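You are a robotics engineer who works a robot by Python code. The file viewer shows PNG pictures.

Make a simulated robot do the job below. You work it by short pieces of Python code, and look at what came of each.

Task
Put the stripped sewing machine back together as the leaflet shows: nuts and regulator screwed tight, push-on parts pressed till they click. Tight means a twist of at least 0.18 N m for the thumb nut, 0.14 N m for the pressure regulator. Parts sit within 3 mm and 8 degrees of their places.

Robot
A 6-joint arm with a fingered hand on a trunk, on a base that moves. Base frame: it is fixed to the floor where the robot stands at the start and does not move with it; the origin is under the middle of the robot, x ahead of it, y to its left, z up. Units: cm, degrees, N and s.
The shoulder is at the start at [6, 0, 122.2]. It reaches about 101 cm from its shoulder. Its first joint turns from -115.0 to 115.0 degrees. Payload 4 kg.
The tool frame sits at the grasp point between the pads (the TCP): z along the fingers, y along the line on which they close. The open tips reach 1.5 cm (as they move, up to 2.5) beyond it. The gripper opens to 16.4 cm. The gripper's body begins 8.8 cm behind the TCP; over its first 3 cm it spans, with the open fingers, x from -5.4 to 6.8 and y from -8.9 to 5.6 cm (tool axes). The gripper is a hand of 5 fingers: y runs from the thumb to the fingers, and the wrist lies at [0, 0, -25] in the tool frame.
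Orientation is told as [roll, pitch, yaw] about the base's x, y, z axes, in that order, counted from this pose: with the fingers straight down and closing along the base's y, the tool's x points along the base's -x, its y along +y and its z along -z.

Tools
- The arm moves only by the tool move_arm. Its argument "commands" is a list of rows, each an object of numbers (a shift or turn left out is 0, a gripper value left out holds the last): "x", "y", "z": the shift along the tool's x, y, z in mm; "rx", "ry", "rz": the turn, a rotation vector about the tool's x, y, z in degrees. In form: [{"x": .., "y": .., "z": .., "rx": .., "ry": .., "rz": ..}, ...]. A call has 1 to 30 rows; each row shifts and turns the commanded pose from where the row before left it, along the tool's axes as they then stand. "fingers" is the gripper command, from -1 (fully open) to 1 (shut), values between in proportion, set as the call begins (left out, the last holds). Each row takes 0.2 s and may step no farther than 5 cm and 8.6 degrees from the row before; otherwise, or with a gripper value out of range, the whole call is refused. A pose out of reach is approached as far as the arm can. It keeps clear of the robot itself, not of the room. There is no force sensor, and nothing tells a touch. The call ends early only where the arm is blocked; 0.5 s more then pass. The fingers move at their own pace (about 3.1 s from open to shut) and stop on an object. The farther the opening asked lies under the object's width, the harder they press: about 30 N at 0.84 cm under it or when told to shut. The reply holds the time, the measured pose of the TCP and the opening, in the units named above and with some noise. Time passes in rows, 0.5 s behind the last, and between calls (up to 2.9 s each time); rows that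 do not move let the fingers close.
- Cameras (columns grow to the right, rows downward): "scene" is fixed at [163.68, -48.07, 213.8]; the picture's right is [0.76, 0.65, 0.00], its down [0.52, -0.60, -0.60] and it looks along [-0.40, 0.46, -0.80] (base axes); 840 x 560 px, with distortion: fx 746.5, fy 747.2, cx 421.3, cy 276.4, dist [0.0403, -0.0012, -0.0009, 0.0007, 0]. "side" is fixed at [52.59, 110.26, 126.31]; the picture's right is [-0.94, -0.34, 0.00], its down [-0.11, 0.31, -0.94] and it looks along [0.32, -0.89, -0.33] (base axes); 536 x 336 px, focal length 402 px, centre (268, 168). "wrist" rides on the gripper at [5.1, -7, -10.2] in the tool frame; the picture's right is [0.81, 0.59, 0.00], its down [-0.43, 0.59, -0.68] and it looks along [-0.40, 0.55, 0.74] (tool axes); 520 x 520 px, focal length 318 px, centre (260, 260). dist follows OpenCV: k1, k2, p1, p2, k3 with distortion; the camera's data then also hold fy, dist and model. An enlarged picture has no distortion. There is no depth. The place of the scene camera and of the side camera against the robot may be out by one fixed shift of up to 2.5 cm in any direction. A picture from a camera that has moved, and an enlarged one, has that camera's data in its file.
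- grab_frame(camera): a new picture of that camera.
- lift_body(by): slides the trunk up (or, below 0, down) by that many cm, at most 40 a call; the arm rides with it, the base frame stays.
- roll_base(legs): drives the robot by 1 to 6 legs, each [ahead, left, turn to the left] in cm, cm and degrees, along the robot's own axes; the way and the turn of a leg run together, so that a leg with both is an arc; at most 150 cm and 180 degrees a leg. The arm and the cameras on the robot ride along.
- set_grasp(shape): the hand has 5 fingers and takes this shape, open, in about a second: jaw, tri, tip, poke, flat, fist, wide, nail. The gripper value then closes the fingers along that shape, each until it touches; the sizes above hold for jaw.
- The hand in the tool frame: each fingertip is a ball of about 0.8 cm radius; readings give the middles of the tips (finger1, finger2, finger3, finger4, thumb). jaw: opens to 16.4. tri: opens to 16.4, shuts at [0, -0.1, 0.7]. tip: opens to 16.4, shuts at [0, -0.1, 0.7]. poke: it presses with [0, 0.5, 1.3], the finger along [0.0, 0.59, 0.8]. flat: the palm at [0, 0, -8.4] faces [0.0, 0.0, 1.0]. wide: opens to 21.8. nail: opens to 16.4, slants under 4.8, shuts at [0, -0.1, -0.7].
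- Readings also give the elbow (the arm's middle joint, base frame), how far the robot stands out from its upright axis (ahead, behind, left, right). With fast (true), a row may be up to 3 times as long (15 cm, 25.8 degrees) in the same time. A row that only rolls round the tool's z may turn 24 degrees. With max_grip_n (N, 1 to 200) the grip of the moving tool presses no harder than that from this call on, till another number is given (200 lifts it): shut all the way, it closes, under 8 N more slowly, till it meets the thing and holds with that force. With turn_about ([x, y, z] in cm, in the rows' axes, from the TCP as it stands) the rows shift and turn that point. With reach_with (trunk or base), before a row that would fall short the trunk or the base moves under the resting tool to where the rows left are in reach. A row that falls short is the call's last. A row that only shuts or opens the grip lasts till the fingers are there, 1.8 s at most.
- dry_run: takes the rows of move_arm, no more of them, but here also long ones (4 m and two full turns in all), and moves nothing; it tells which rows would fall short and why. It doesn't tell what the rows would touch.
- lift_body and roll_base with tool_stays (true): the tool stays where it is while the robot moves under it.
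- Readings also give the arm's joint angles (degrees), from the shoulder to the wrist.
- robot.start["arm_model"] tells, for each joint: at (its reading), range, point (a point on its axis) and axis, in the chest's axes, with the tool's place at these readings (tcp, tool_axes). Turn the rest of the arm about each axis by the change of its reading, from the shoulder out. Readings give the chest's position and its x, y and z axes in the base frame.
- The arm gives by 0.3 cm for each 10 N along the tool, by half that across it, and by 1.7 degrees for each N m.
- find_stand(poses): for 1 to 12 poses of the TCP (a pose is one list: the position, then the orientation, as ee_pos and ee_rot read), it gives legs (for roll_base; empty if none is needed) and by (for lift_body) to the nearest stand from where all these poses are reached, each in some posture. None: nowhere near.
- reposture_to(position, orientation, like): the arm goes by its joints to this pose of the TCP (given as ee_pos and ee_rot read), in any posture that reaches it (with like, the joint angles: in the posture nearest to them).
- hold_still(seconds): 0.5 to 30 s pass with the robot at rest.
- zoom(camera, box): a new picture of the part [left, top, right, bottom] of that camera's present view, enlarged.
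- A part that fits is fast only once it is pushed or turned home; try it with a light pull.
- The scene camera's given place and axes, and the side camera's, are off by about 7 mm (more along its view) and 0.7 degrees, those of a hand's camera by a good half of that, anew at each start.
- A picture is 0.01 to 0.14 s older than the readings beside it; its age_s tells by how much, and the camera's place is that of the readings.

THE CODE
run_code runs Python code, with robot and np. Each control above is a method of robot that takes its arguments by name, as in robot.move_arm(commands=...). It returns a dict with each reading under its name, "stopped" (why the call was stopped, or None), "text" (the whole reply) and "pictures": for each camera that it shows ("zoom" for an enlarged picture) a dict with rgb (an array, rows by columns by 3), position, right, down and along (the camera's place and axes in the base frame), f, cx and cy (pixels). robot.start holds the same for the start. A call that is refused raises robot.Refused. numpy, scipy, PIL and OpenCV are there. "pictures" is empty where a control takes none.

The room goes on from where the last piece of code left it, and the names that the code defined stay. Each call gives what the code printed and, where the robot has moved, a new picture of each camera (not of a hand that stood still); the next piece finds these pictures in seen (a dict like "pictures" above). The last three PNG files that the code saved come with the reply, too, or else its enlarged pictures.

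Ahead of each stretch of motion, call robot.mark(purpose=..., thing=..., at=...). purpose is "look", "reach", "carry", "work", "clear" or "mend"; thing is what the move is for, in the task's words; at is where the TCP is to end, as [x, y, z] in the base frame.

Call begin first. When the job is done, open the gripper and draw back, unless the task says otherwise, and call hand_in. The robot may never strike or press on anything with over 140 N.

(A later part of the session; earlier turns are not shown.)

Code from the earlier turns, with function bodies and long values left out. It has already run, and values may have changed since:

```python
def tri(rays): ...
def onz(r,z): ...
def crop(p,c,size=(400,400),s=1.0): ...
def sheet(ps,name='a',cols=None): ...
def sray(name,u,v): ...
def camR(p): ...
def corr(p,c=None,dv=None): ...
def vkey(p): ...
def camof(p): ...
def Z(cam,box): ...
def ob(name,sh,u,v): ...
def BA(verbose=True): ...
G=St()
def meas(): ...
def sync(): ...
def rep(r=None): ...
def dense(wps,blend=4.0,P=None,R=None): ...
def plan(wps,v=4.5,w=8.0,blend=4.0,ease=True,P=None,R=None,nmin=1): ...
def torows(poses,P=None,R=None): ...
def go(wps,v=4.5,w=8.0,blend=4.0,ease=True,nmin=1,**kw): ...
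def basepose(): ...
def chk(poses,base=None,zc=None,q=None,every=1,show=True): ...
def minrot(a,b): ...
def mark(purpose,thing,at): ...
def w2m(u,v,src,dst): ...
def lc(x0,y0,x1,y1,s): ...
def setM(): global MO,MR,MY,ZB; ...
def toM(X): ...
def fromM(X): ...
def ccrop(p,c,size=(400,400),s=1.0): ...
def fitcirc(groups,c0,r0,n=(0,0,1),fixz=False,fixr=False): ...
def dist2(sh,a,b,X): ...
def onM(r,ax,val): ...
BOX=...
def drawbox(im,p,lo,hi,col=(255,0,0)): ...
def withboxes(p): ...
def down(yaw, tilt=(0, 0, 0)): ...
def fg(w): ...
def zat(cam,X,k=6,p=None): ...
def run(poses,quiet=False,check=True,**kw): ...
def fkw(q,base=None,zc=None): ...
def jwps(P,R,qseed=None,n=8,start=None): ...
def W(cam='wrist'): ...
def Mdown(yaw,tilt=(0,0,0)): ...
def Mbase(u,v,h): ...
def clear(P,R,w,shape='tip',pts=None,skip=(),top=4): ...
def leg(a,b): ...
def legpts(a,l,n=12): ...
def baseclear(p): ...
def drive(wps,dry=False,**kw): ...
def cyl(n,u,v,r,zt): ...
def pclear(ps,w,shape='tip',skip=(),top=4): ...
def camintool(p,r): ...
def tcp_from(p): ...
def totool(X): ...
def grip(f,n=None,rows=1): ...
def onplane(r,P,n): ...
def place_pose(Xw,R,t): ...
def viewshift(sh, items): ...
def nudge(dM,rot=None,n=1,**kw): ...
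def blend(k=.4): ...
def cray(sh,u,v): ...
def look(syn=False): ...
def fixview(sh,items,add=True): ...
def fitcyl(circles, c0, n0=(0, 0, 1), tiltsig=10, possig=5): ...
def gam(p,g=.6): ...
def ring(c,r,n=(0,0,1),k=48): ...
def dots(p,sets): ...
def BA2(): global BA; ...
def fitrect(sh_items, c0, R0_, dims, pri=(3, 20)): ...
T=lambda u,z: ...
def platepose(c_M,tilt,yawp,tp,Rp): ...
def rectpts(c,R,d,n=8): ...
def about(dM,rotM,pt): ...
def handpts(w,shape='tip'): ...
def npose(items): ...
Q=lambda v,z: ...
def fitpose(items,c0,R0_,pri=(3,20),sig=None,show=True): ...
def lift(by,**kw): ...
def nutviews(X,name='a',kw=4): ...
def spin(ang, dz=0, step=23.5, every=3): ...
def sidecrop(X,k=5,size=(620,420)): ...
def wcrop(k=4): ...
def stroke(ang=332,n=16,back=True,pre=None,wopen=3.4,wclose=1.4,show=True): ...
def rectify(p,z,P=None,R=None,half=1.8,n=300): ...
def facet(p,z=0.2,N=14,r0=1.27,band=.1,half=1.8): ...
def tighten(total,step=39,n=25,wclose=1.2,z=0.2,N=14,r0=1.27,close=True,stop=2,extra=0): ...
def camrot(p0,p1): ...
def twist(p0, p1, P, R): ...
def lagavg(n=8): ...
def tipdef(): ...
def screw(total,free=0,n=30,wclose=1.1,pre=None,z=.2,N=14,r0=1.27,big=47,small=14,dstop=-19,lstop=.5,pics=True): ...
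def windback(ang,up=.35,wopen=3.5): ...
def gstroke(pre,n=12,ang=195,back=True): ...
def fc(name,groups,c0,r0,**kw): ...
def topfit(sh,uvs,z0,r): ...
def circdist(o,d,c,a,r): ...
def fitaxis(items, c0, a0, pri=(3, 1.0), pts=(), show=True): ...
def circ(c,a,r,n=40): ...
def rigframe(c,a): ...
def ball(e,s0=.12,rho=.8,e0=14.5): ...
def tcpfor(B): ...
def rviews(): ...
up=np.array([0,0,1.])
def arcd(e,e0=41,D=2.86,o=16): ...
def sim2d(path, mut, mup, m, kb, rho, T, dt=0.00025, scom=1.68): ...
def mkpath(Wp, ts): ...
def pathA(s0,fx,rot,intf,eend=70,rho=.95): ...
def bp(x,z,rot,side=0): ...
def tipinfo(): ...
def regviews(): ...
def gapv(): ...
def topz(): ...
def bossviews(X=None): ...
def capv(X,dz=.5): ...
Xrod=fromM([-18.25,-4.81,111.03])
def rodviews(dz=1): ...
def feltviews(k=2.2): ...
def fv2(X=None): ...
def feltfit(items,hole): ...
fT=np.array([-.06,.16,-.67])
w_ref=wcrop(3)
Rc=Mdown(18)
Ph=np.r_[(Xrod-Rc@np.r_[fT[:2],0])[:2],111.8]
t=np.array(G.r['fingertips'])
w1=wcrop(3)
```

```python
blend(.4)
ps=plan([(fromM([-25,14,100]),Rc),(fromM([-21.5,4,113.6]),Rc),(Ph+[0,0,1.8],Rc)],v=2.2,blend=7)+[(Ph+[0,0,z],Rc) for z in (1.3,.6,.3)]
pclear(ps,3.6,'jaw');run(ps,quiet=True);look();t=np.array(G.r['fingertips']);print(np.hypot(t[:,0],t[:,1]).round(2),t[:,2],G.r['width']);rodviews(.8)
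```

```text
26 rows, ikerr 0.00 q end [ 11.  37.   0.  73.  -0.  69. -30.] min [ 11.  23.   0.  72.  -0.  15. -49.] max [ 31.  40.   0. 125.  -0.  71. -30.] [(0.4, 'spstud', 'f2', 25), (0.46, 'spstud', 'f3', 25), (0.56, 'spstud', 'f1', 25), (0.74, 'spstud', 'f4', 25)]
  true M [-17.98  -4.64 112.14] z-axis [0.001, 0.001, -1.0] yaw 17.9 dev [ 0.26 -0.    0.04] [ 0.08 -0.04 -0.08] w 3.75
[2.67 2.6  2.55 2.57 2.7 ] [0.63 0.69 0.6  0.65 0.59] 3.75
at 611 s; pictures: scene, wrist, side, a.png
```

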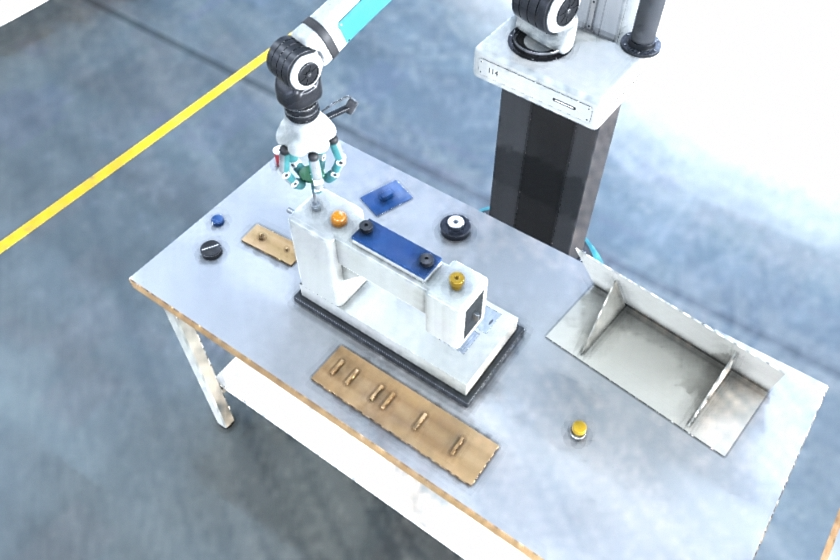

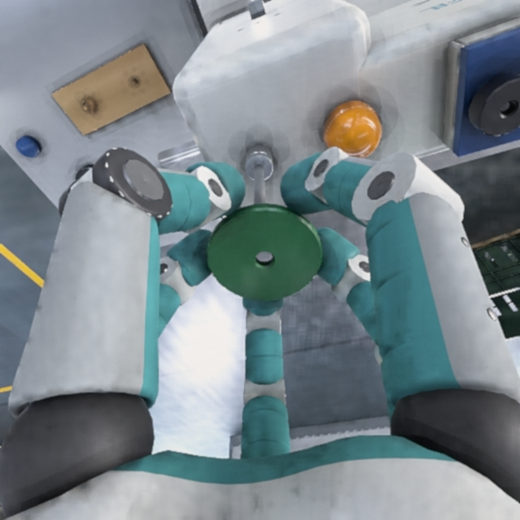

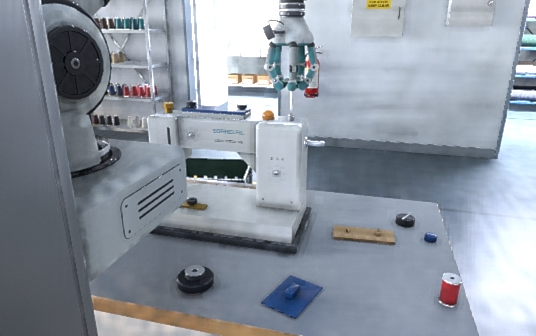

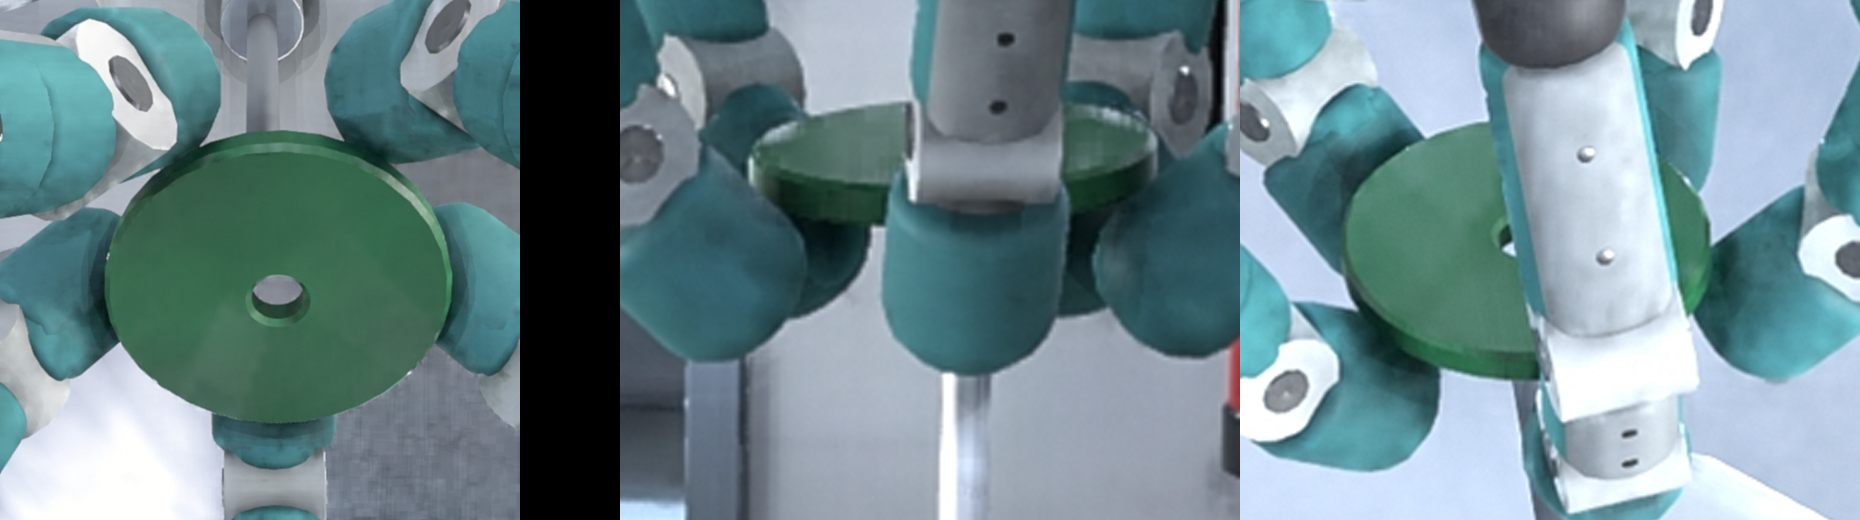

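```python
Wp_=[(110,280),(127,220),(180,168),(277,145),(375,168),(428,218),(447,280),(428,350),(370,402),(277,422),(185,402),(127,348)]
Sc_=[(1346,242),(1365,190),(1420,143),(1485,123),(1660,146),(1695,188),(1707,240),(1370,305),(1440,342),(1530,353)]
Si_=[(756,155),(790,120),(850,107),(900,103),(1070,103),(1130,115),(1152,140),(1130,163),(1070,177),(800,177),(880,184)]
cF,aF=fitaxis([('a',Sc_,0,2.36),('a',Si_,0,2.36)],G.aP+[0,0,.67],up,pri=(3,1))
cW,aW=fitaxis([('a',Wp_,0,2.36)],np.r_[G.aP[:2],cF[2]],up,pri=((3,3,.01),1),pts=[('a',(278,302),0)])
pb,_=fc('pin base w',[('a',[(221,12),(228,42),(245,58),(280,57),(298,38),(304,10)])],fromM([-18.25,-4.81,104.31]),.86,fixz=True)
rs=[onM(cray('a',965,y),1,-4.81) for y in (390,510)];print('rod side',np.round(rs,2))
print('fixed cams err',toM(Xrod)-toM(cF-.4*aF),'wrist err',toM(pb)-toM(cW-.4*aW))
```

```text
axis c [-18.03  -4.81 112.71] dir [0.012, 0.096, 0.995] azim 82.9 elev 84.4 res 0.083
  axis c [-18.01  -4.85 112.71] dir [0.019, 0.11, 0.994] azim 80.0 elev 83.6 res 0.046
pin base w [-18.2   -4.86 104.31] 0.859 0.037
rod side [[-18.21  -4.81 109.81]
 [-18.25  -4.81 108.38]]
fixed cams err [-0.22  0.03 -1.29] wrist err [-0.18  0.03 -8.  ]
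at 611 s; pictures: none, as the robot has not moved
```

```python
P0=G.P+MR@np.array([-.17,.02,0])
run([(P0-[0,0,z],G.R) for z in (.35,.7,.95)],quiet=True);look();rodviews(.8)
```

```text
true M [-18.22  -4.38 111.25] z-axis [0.001, 0.002, -1.0] yaw 17.9 dev [0.2  0.24 0.1 ] [ 0.11 -0.08 -0.1 ] w 3.75
at 613 s; pictures: scene, wrist, side, a.png
```

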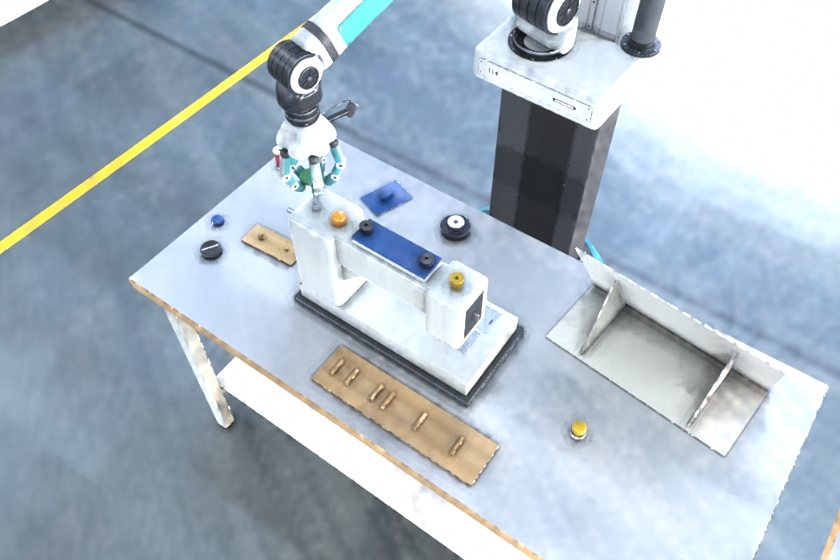

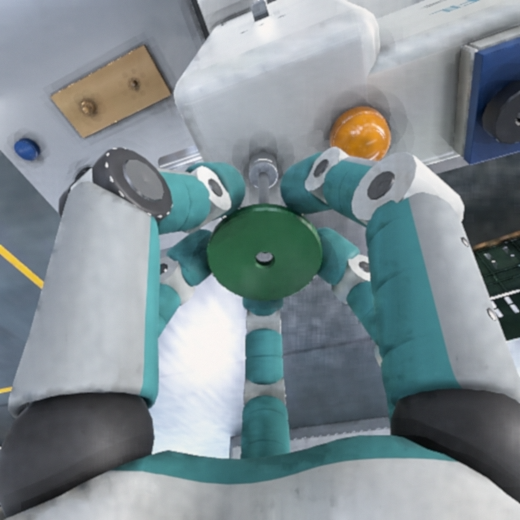

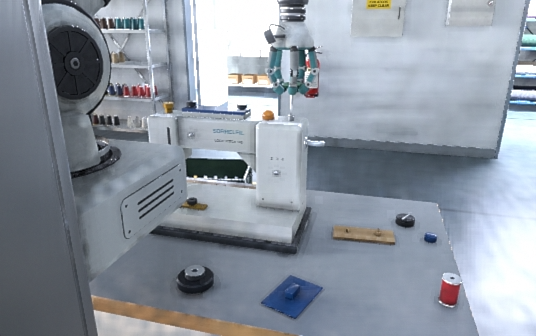

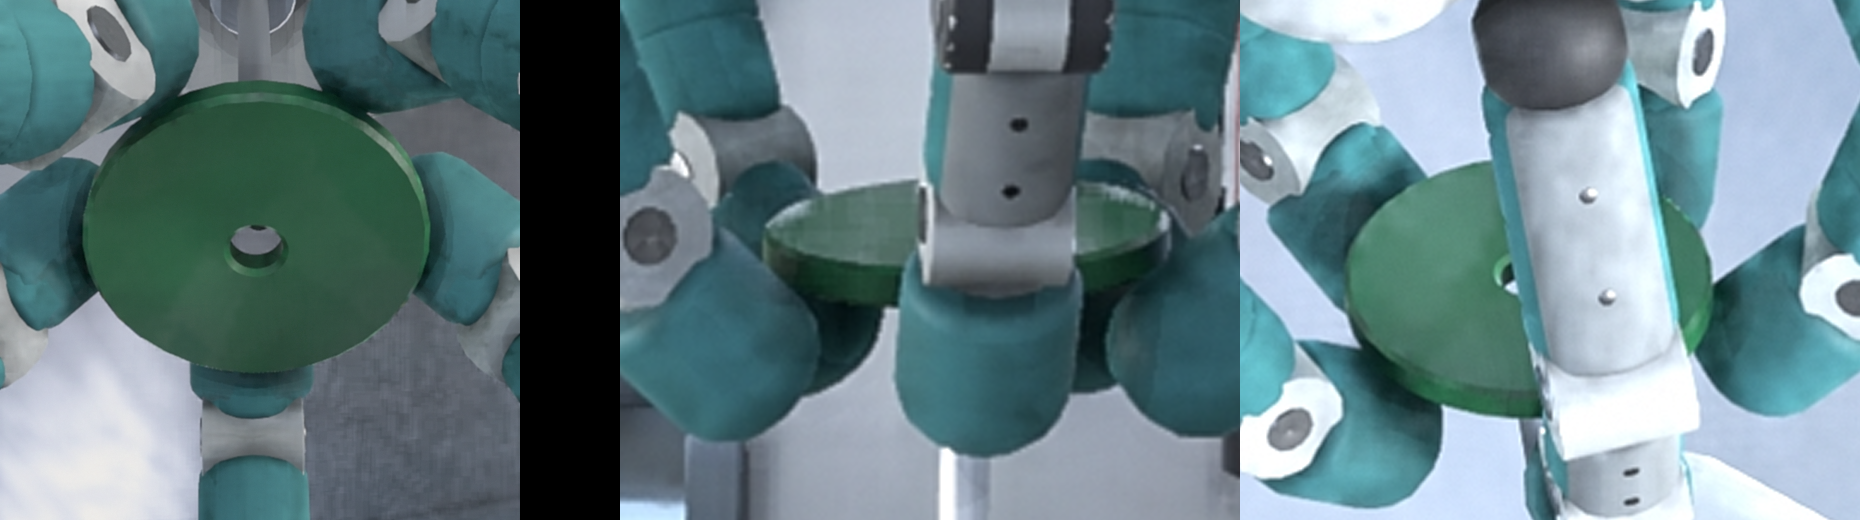

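```python
Sc_=[(1350,280),(1368,228),(1425,180),(1488,161),(1662,185),(1697,226),(1709,278),(1373,343),(1443,380),(1533,391)]
Si_=[(770,234),(803,200),(863,186),(912,182),(1083,182),(1143,194),(1165,219),(1143,242),(1083,256),(813,256),(893,264)]
cF,aF=fitaxis([('a',Sc_,0,2.36),('a',Si_,0,2.36)],G.aP+[0,0,.67],up,pri=(3,1))
cW=onz(cray('a',256,252),cF[2]);pb,_=fc('pin base w',[('a',[(213,0),(222,22),(238,34),(272,33),(290,15),(296,0)])],fromM([-18.25,-4.81,104.31]),.86,fixz=True,fixr=True)
print('fixed cams err',toM(Xrod)-toM(cF-.4*aF),'wrist err',toM(pb)-toM(cW-.4*aF))
o,d=cray('a',257,229);print('tip far edge',toM(onz((o,d),111.0)),'hole',toM(cW-.4*aF))
```

```text
axis c [-18.23  -4.68 111.81] dir [0.014, 0.09, 0.996] azim 81.1 elev 84.7 res 0.066
pin base w [-18.21  -4.78 104.31] 0.86 0.045
fixed cams err [-0.02 -0.09 -0.38] wrist err [ 0.06 -0.08 -7.1 ]
tip far edge [-18.33  -4.95 111.  ] hole [-18.27  -4.7  111.41]
at 613 s; pictures: none, as the robot has not moved
```

```python
P0=G.P+MR@np.array([0,-.08,0])
run([(P0-[0,0,z],G.R) for z in (.2,.5,.85,1.3)],quiet=True);look();rodviews(-.3)
```

```text
true M [-18.18  -4.72 109.74] z-axis [-0.001, 0.002, -1.0] yaw 17.9 dev [ 0.23 -0.02 -0.11] [ 0.1   0.03 -0.05] w 3.75
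at 614 s; pictures: scene, wrist, side, a.png
```

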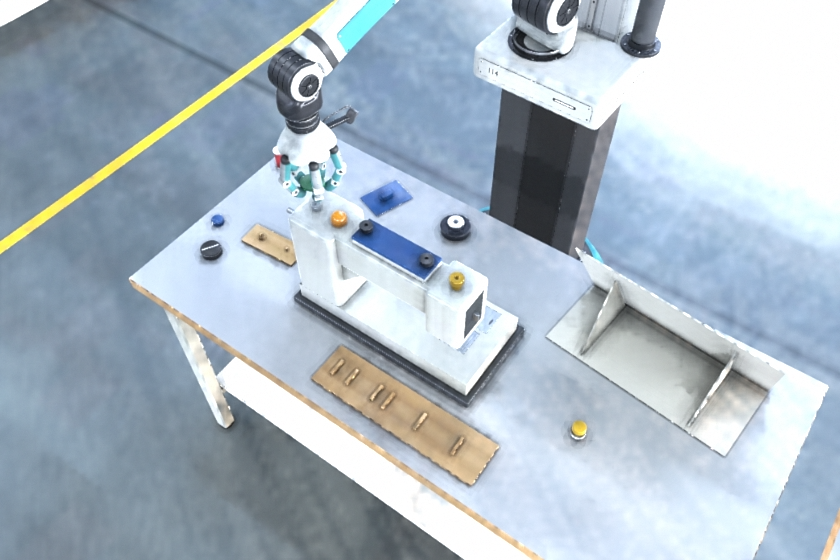

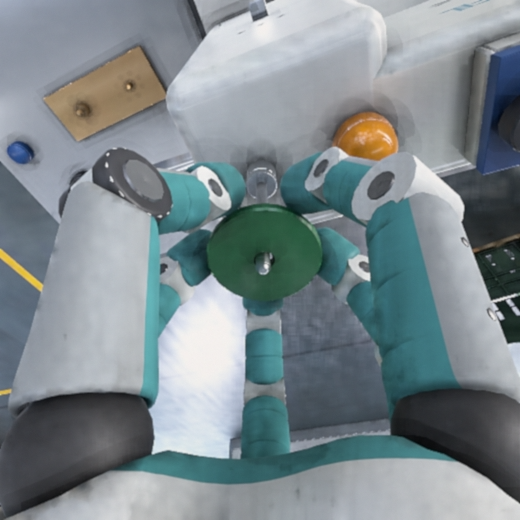

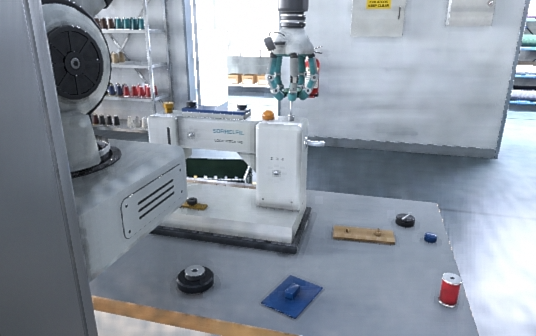

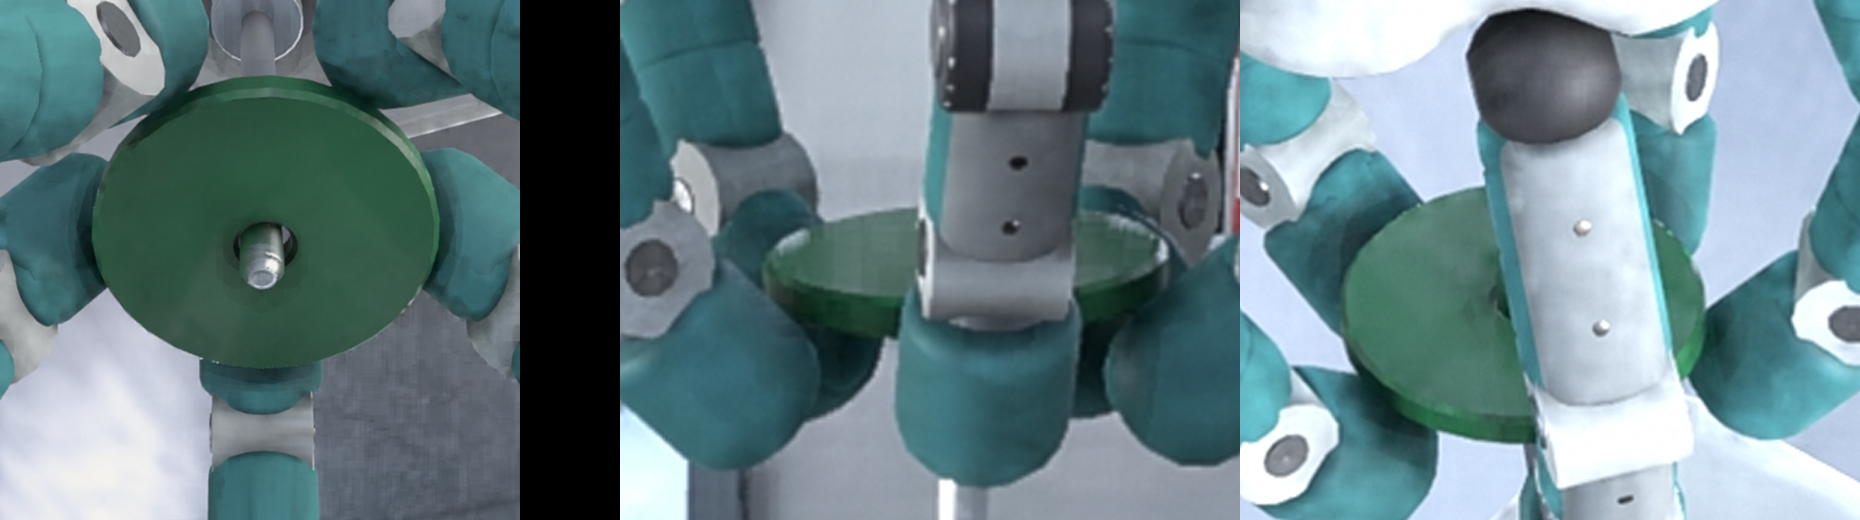

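```python
P0=G.P.copy();zt=G.P[2]-104.9
print(pclear([(P0-[0,0,zt],G.R)],5.5,'jaw',skip=('spstud',)))
run([(P0-[0,0,zt*k],G.R) for k in (.15,.4,.65,.87,1)],quiet=True)
mark('clear','green felt disc',np.r_[P0[:2],113.6])
run([(G.P,G.R)]*4,quiet=True,fingers=fg(5.5),max_grip_n=10);print(G.r['width'])
run(plan([(np.r_[P0[:2],113.6],G.R)],v=2.6),quiet=True);look()
X=fromM([-18.25,-4.81,104.6]);S=[circ(X+[0,0,.11],up,2.38)]
sheet([gam(zat('wrist',X,3,G.w),.8),dots(crop(zat('side',X,6),X+[0,0,.6],(620,520),3.4),S),dots(crop(zat('scene',X,6),X,(620,520),2.4),S)],'a')
```

```text
1 rows, ikerr 0.00 q end [ 11.  42.   0.  77.  -0.  61. -31.] min [ 11.  42.   0.  77.  -0.  61. -31.] max [ 11.  42.   0.  77.  -0.  61. -31.] [(0.13, 'boss', 'f2', 0), (0.31, 'boss', 'f1', 0), (0.37, 'pillar', 'f1', 0), (0.37, 'pillar', 'f2', 0)]
0.13
5.59
  true M [-18.31  -4.61 113.79] z-axis [0.001, -0.001, -1.0] yaw 18.0 dev [0.1  0.09 0.19] [-0.05 -0.07 -0.02] w 5.6
at 618 s; pictures: scene, wrist, side, a.png
```

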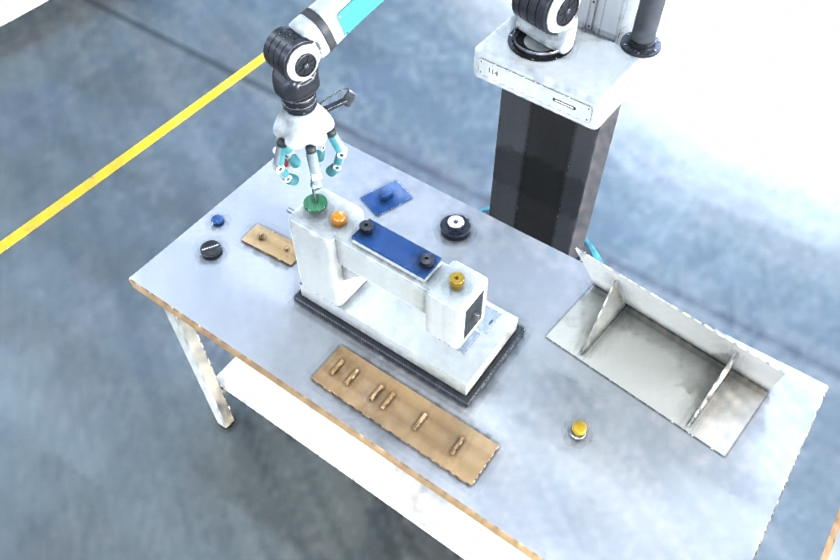

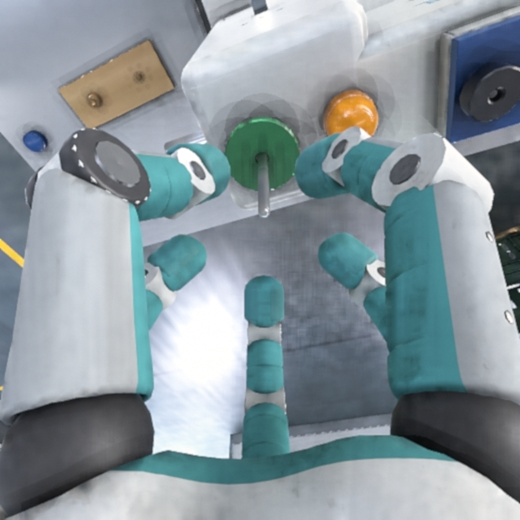

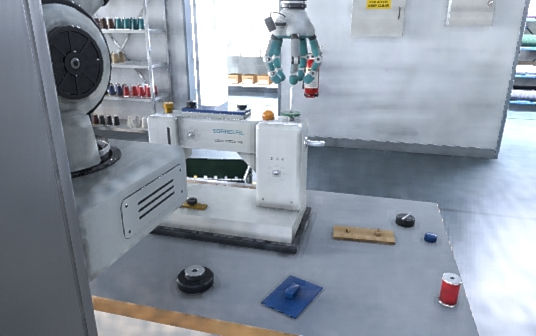

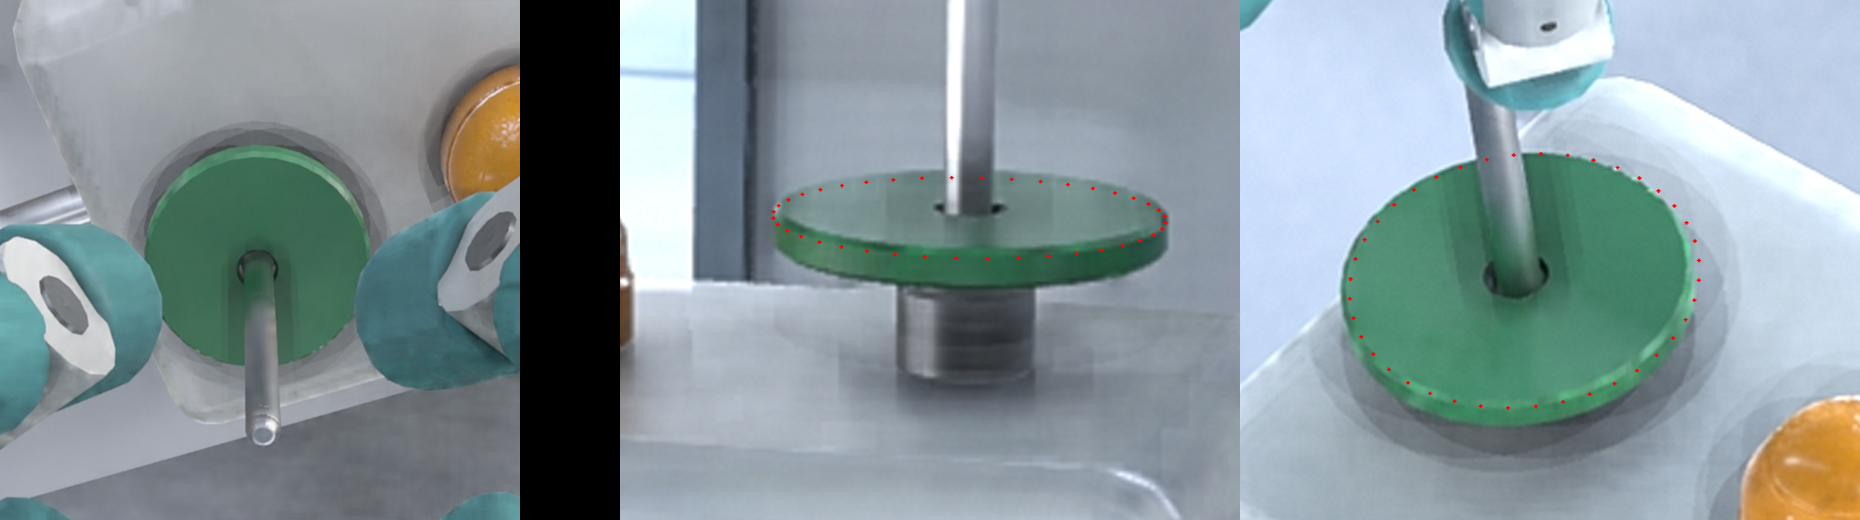

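```python
blend(.5);BOX['feltd']=([-20.7,-7.25,104.3],[-15.8,-2.4,104.8])
Xsp=fromM([-55.12,20.09,80.15]);Rs=Mdown(18)
ps=plan([(fromM([-29,2,113.5]),Rs),(fromM([-52,18,96]),Rs),(Xsp+[0,0,2.9],Rs)],v=4.7,blend=8);pclear(ps,5.6,'jaw')
mark('reach','red spool',Xsp-[0,0,.3])
run(ps,quiet=True,fingers=fg(5.2));look();nutviews(Xsp-[0,0,.5],kw=3)
```

```text
14 rows, ikerr 0.00 q end [ 52.  62.   0.  76.  -0.  42. -72.] min [ 13.  32.   0.  75.  -0.  42. -72.] max [ 52.  62.   0.  88.  -0.  70. -33.] [(0.88, 'spstud', 'f2', 0), (1.45, 'spool', 'f1', 13), (1.45, 'spool', 'f2', 13), (1.71, 'spool', 'thumb', 13)]
  true M [-55.04  19.86  83.15] z-axis [0.001, 0.003, -1.0] yaw 18.0 dev [ 0.08 -0.23  0.1 ] [ 0.14 -0.04 -0.03] w 5.17
at 622 s; pictures: scene, wrist, side, a.png
```

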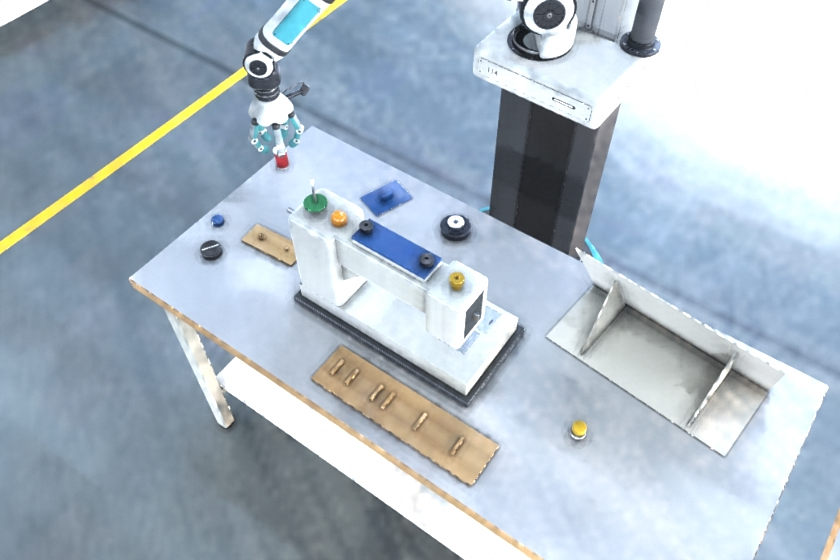

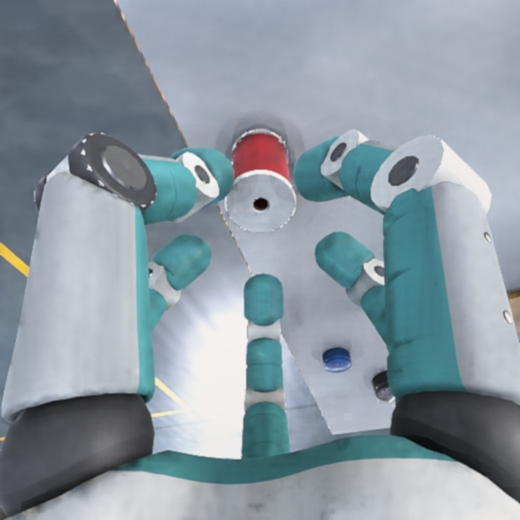

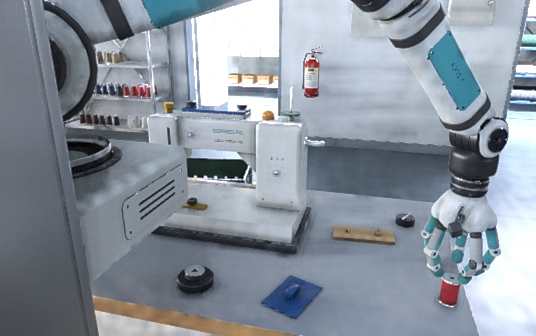

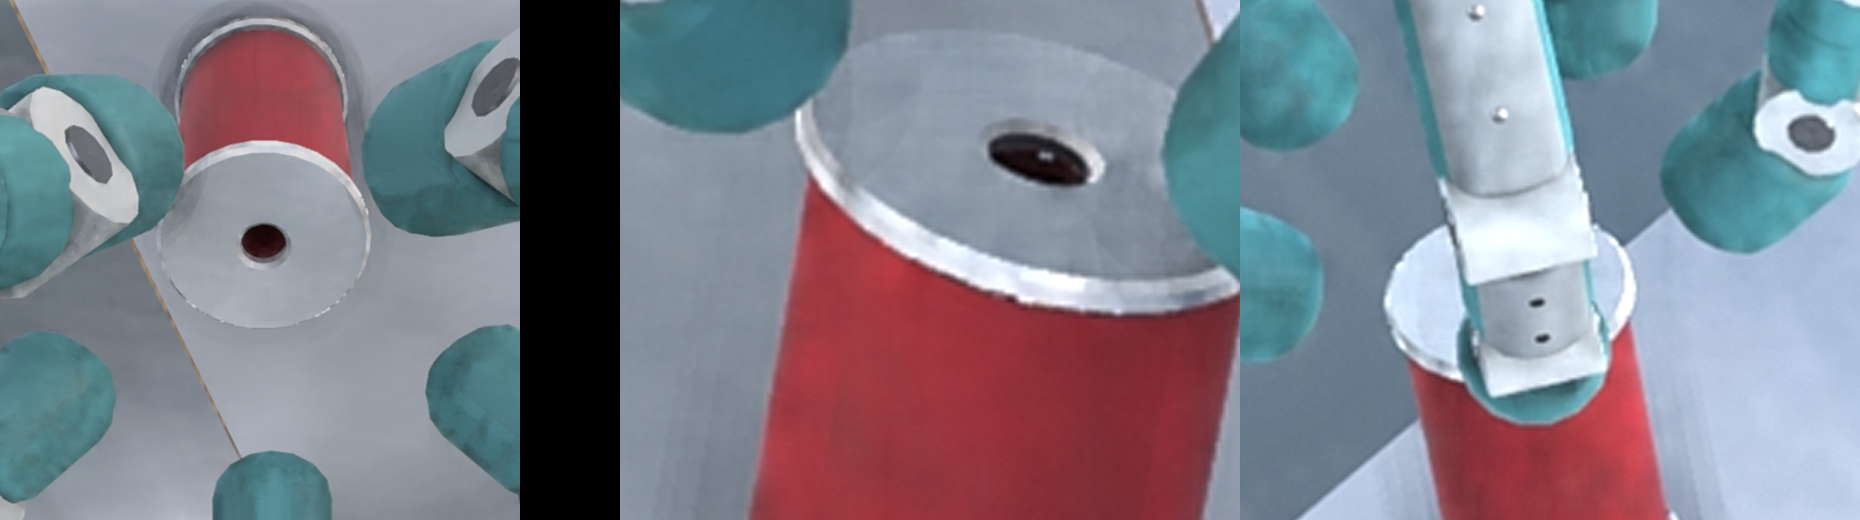

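```python
X2,e=tri([cray('a',264,245),cray('a',1043,152)]);X1=onz(cray('a',264,245),80.15);t=(X1-G.aP)@G.aR;print(toM(X2),e,toM(X1),t.round(2))
P0=G.P+G.aR@np.array([t[0]+.05,t[1]-.1,0]);dz=G.aP[2]-79.8
run([(P0-[0,0,dz*k],G.R) for k in (.25,.65,.92,1)],quiet=True)
run([(G.P,G.R)]*5,quiet=True,fingers=fg(2.2),max_grip_n=8);look();print(G.r['fingertips'])
mark('carry','red spool',np.r_[Xrod[:2],109.9])
run([(G.P+MR@np.array([.15*z,0,z]),G.R) for z in (.5,1.6,3.0)],quiet=True);look();print(G.r['fingertips'])
def spv():
    X=G.aP-[0,0,2.2];sheet([gam(zat('wrist',X+[0,0,1],2.5,G.w),.9),crop(zat('side',X,6),X+[0,0,.5],(620,620),2.2),crop(zat('scene',X,6),X,(620,620),2.2)],'a')
spv()
```

```text
[-55.06  20.07  80.22] [0.01 0.01] [-55.07  20.03  80.15] [ 0.02 -0.17  3.  ]
  true M [-55.2   20.08  79.76] z-axis [0.001, 0.002, -1.0] yaw 17.9 dev [-0.07 -0.28  0.06] [ 0.11 -0.08 -0.12] w 2.87
[[2.09, -0.85, 0.57], [1.31, 1.84, 0.76], [-1.41, 1.91, 0.66], [-2.24, -0.69, 0.7], [-0.01, -2.2, 0.61]]
  true M [-54.63  20.12  82.73] z-axis [0.001, 0.001, -1.0] yaw 17.9 dev [ 0.06 -0.25  0.03] [ 0.05 -0.04 -0.08] w 2.87
[[2.09, -0.85, 0.57], [1.31, 1.84, 0.76], [-1.41, 1.91, 0.66], [-2.24, -0.69, 0.7], [-0.01, -2.2, 0.61]]
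at 627 s; pictures: scene, wrist, side, a.png
```

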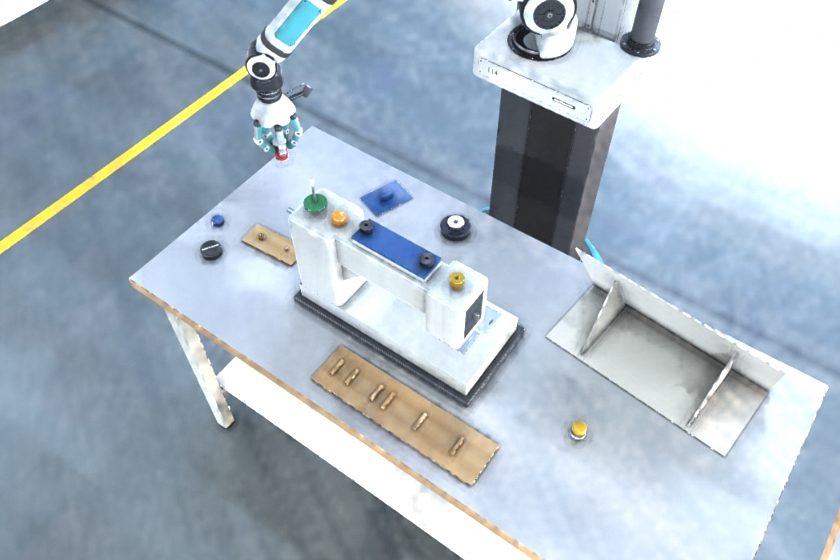

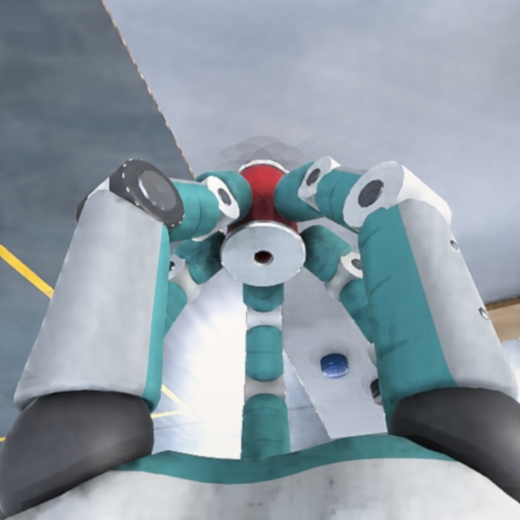

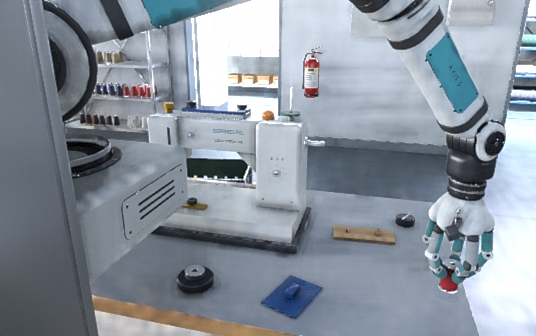

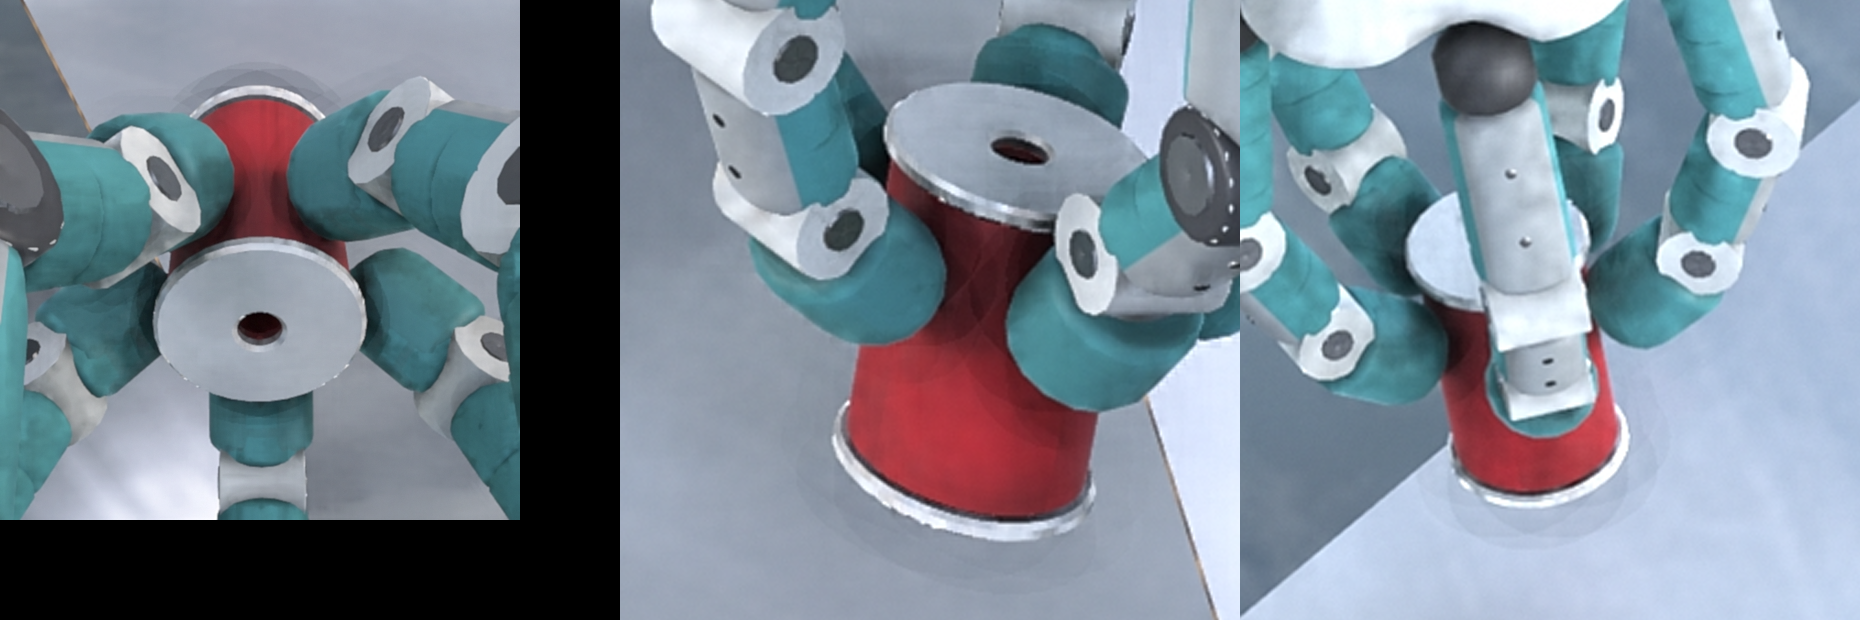

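```python
blend(.6)
Ph=np.r_[Xrod[:2],117.0]
ps=plan([(fromM([-45,15,96]),Rs),(fromM([-29,3,117.8]),Rs),(Ph+[0,0,.6],Rs)],v=3.4,blend=8)+[(Ph,Rs)];pclear(ps,2.9,'jaw',skip=('spool',))
run(ps,quiet=True);look();print(G.r['fingertips'])
def spv2():
    X=Xrod+[0,0,2.2];sheet([gam(zat('wrist',G.aP-[0,0,2.5],2.2,G.w),.9),crop(zat('side',X,6),X+[0,0,1.2],(620,620),2.7),crop(zat('scene',X,6),X,(620,620),2.2)],'a')
spv2()
```

```text
20 rows, ikerr 0.00 q end [ 10.  36.   0.  69.  -0.  76. -30.] min [ 10.  29.   0.  68.  -0.  42. -70.] max [ 50.  59.   0.  92.  -0.  76. -30.] [(4.33, 'spstud', 'f1', 19), (4.33, 'spstud', 'f2', 19), (4.37, 'spstud', 'f3', 19), (4.38, 'spstud', 'thumb', 19)]
  true M [-18.25  -4.67 117.15] z-axis [0.002, 0.002, -1.0] yaw 18.4 dev [0.   0.14 0.15] [ 0.1  -0.11  0.38] w 2.84
[[2.09, -0.85, 0.57], [1.31, 1.84, 0.76], [-1.33, 1.9, 0.73], [-2.24, -0.69, 0.7], [-0.01, -2.2, 0.61]]
at 632 s; pictures: scene, wrist, side, a.png
```

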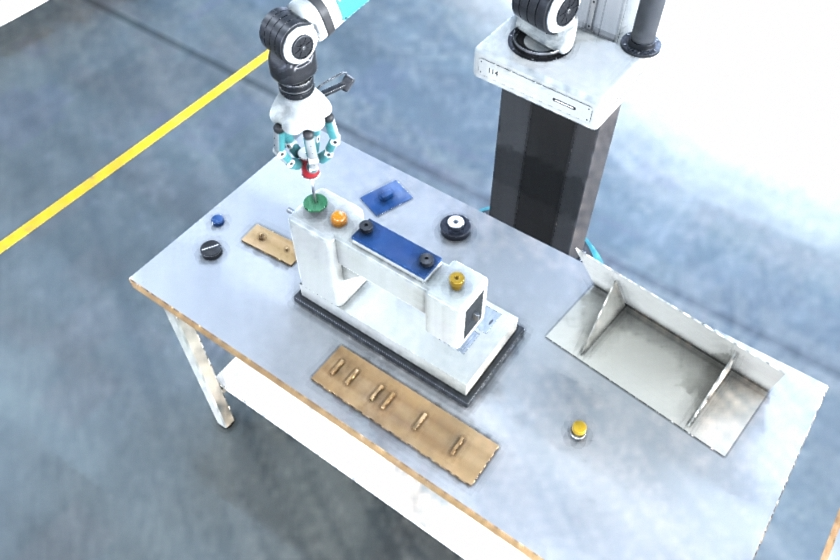

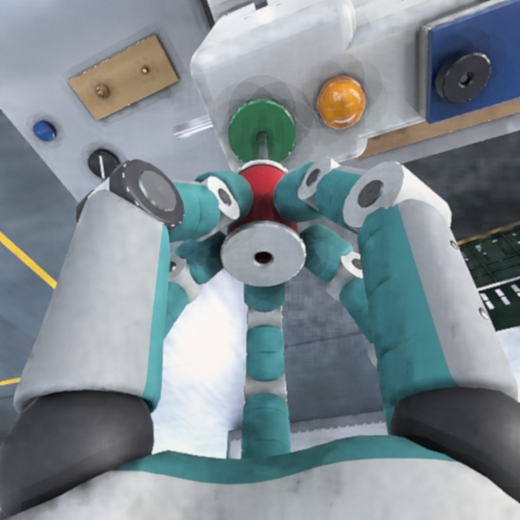

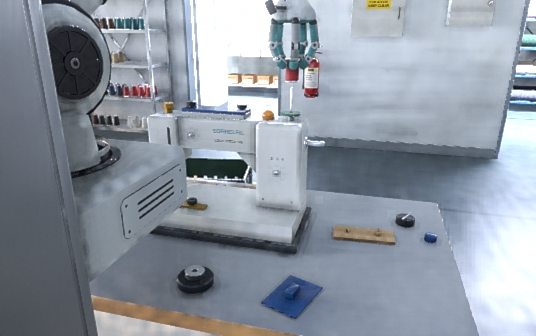

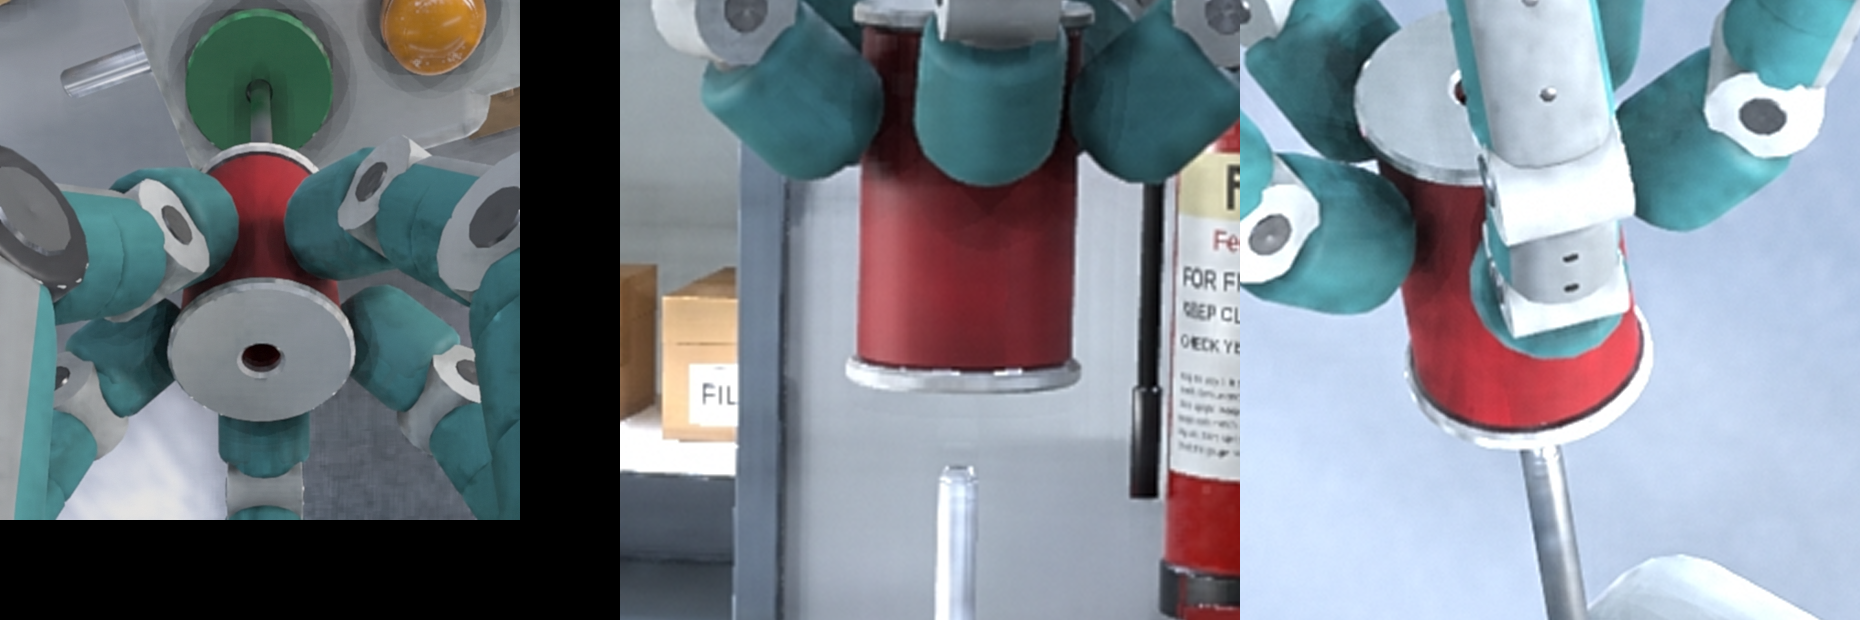

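```python
cs_,_=fc('spool bottom',[('a',[(846,372),(860,384),(900,390),(960,393),(1030,390),(1070,383),(1081,375),(1406,375),(1425,415),(1465,440),(1520,449),(1580,440),(1630,405),(1653,355)])],G.aP-[0,0,4.9],1.78,fixr=True)
ct_,_=fc('spool top',[('a',[(1355,100),(1372,50),(1410,20),(1440,12),(1370,135),(1420,163),(1470,170),(856,6),(1094,12)])],G.aP+[0,0,.45],1.76,fixr=True)
r1=onM(cray('a',958,468),1,-4.81);r2=toM(onz(cray('a',1540,447),110.95));r3=toM(onz(cray('a',1568,612),106.6));print(r1,r2,r3)
# rod line from both views: intersect the two vertical planes
def vline(sh,p1,p2):
    (o1,d1),(o2,d2)=cray(sh,*p1),cray(sh,*p2);A=np.c_[d1[:2],-d2[:2]];s=np.linalg.solve(A,(o2-o1)[:2]);return o1[:2]+s[0]*d1[:2]
xy=vline('a',(958,480),(1542,460));print(toM(np.r_[xy,111]),toM(cs_))
```

```text
spool bottom [-18.36  -4.71 112.37] 1.78 0.047
spool top [-18.39  -4.72 117.67] 1.76 0.064
[-18.23  -4.81 111.  ] [-18.2   -4.96 110.95] [-18.9  -4.3 106.6]
[-18.2   -4.96 111.  ] [-18.36  -4.71 112.37]
at 632 s; pictures: none, as the robot has not moved
```

```python
P0=G.P+MR@np.array([.12,-.21,0])
run([(P0-[0,0,z],G.R) for z in (.35,.75,1.05)],quiet=True);look();spv2()
```

```text
true M [-17.87  -4.74 115.88] z-axis [0.001, 0.003, -1.0] yaw 18.3 dev [ 0.26  0.28 -0.07] [ 0.17 -0.03  0.3 ] w 2.92
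at 633 s; pictures: scene, wrist, side, a.png
```

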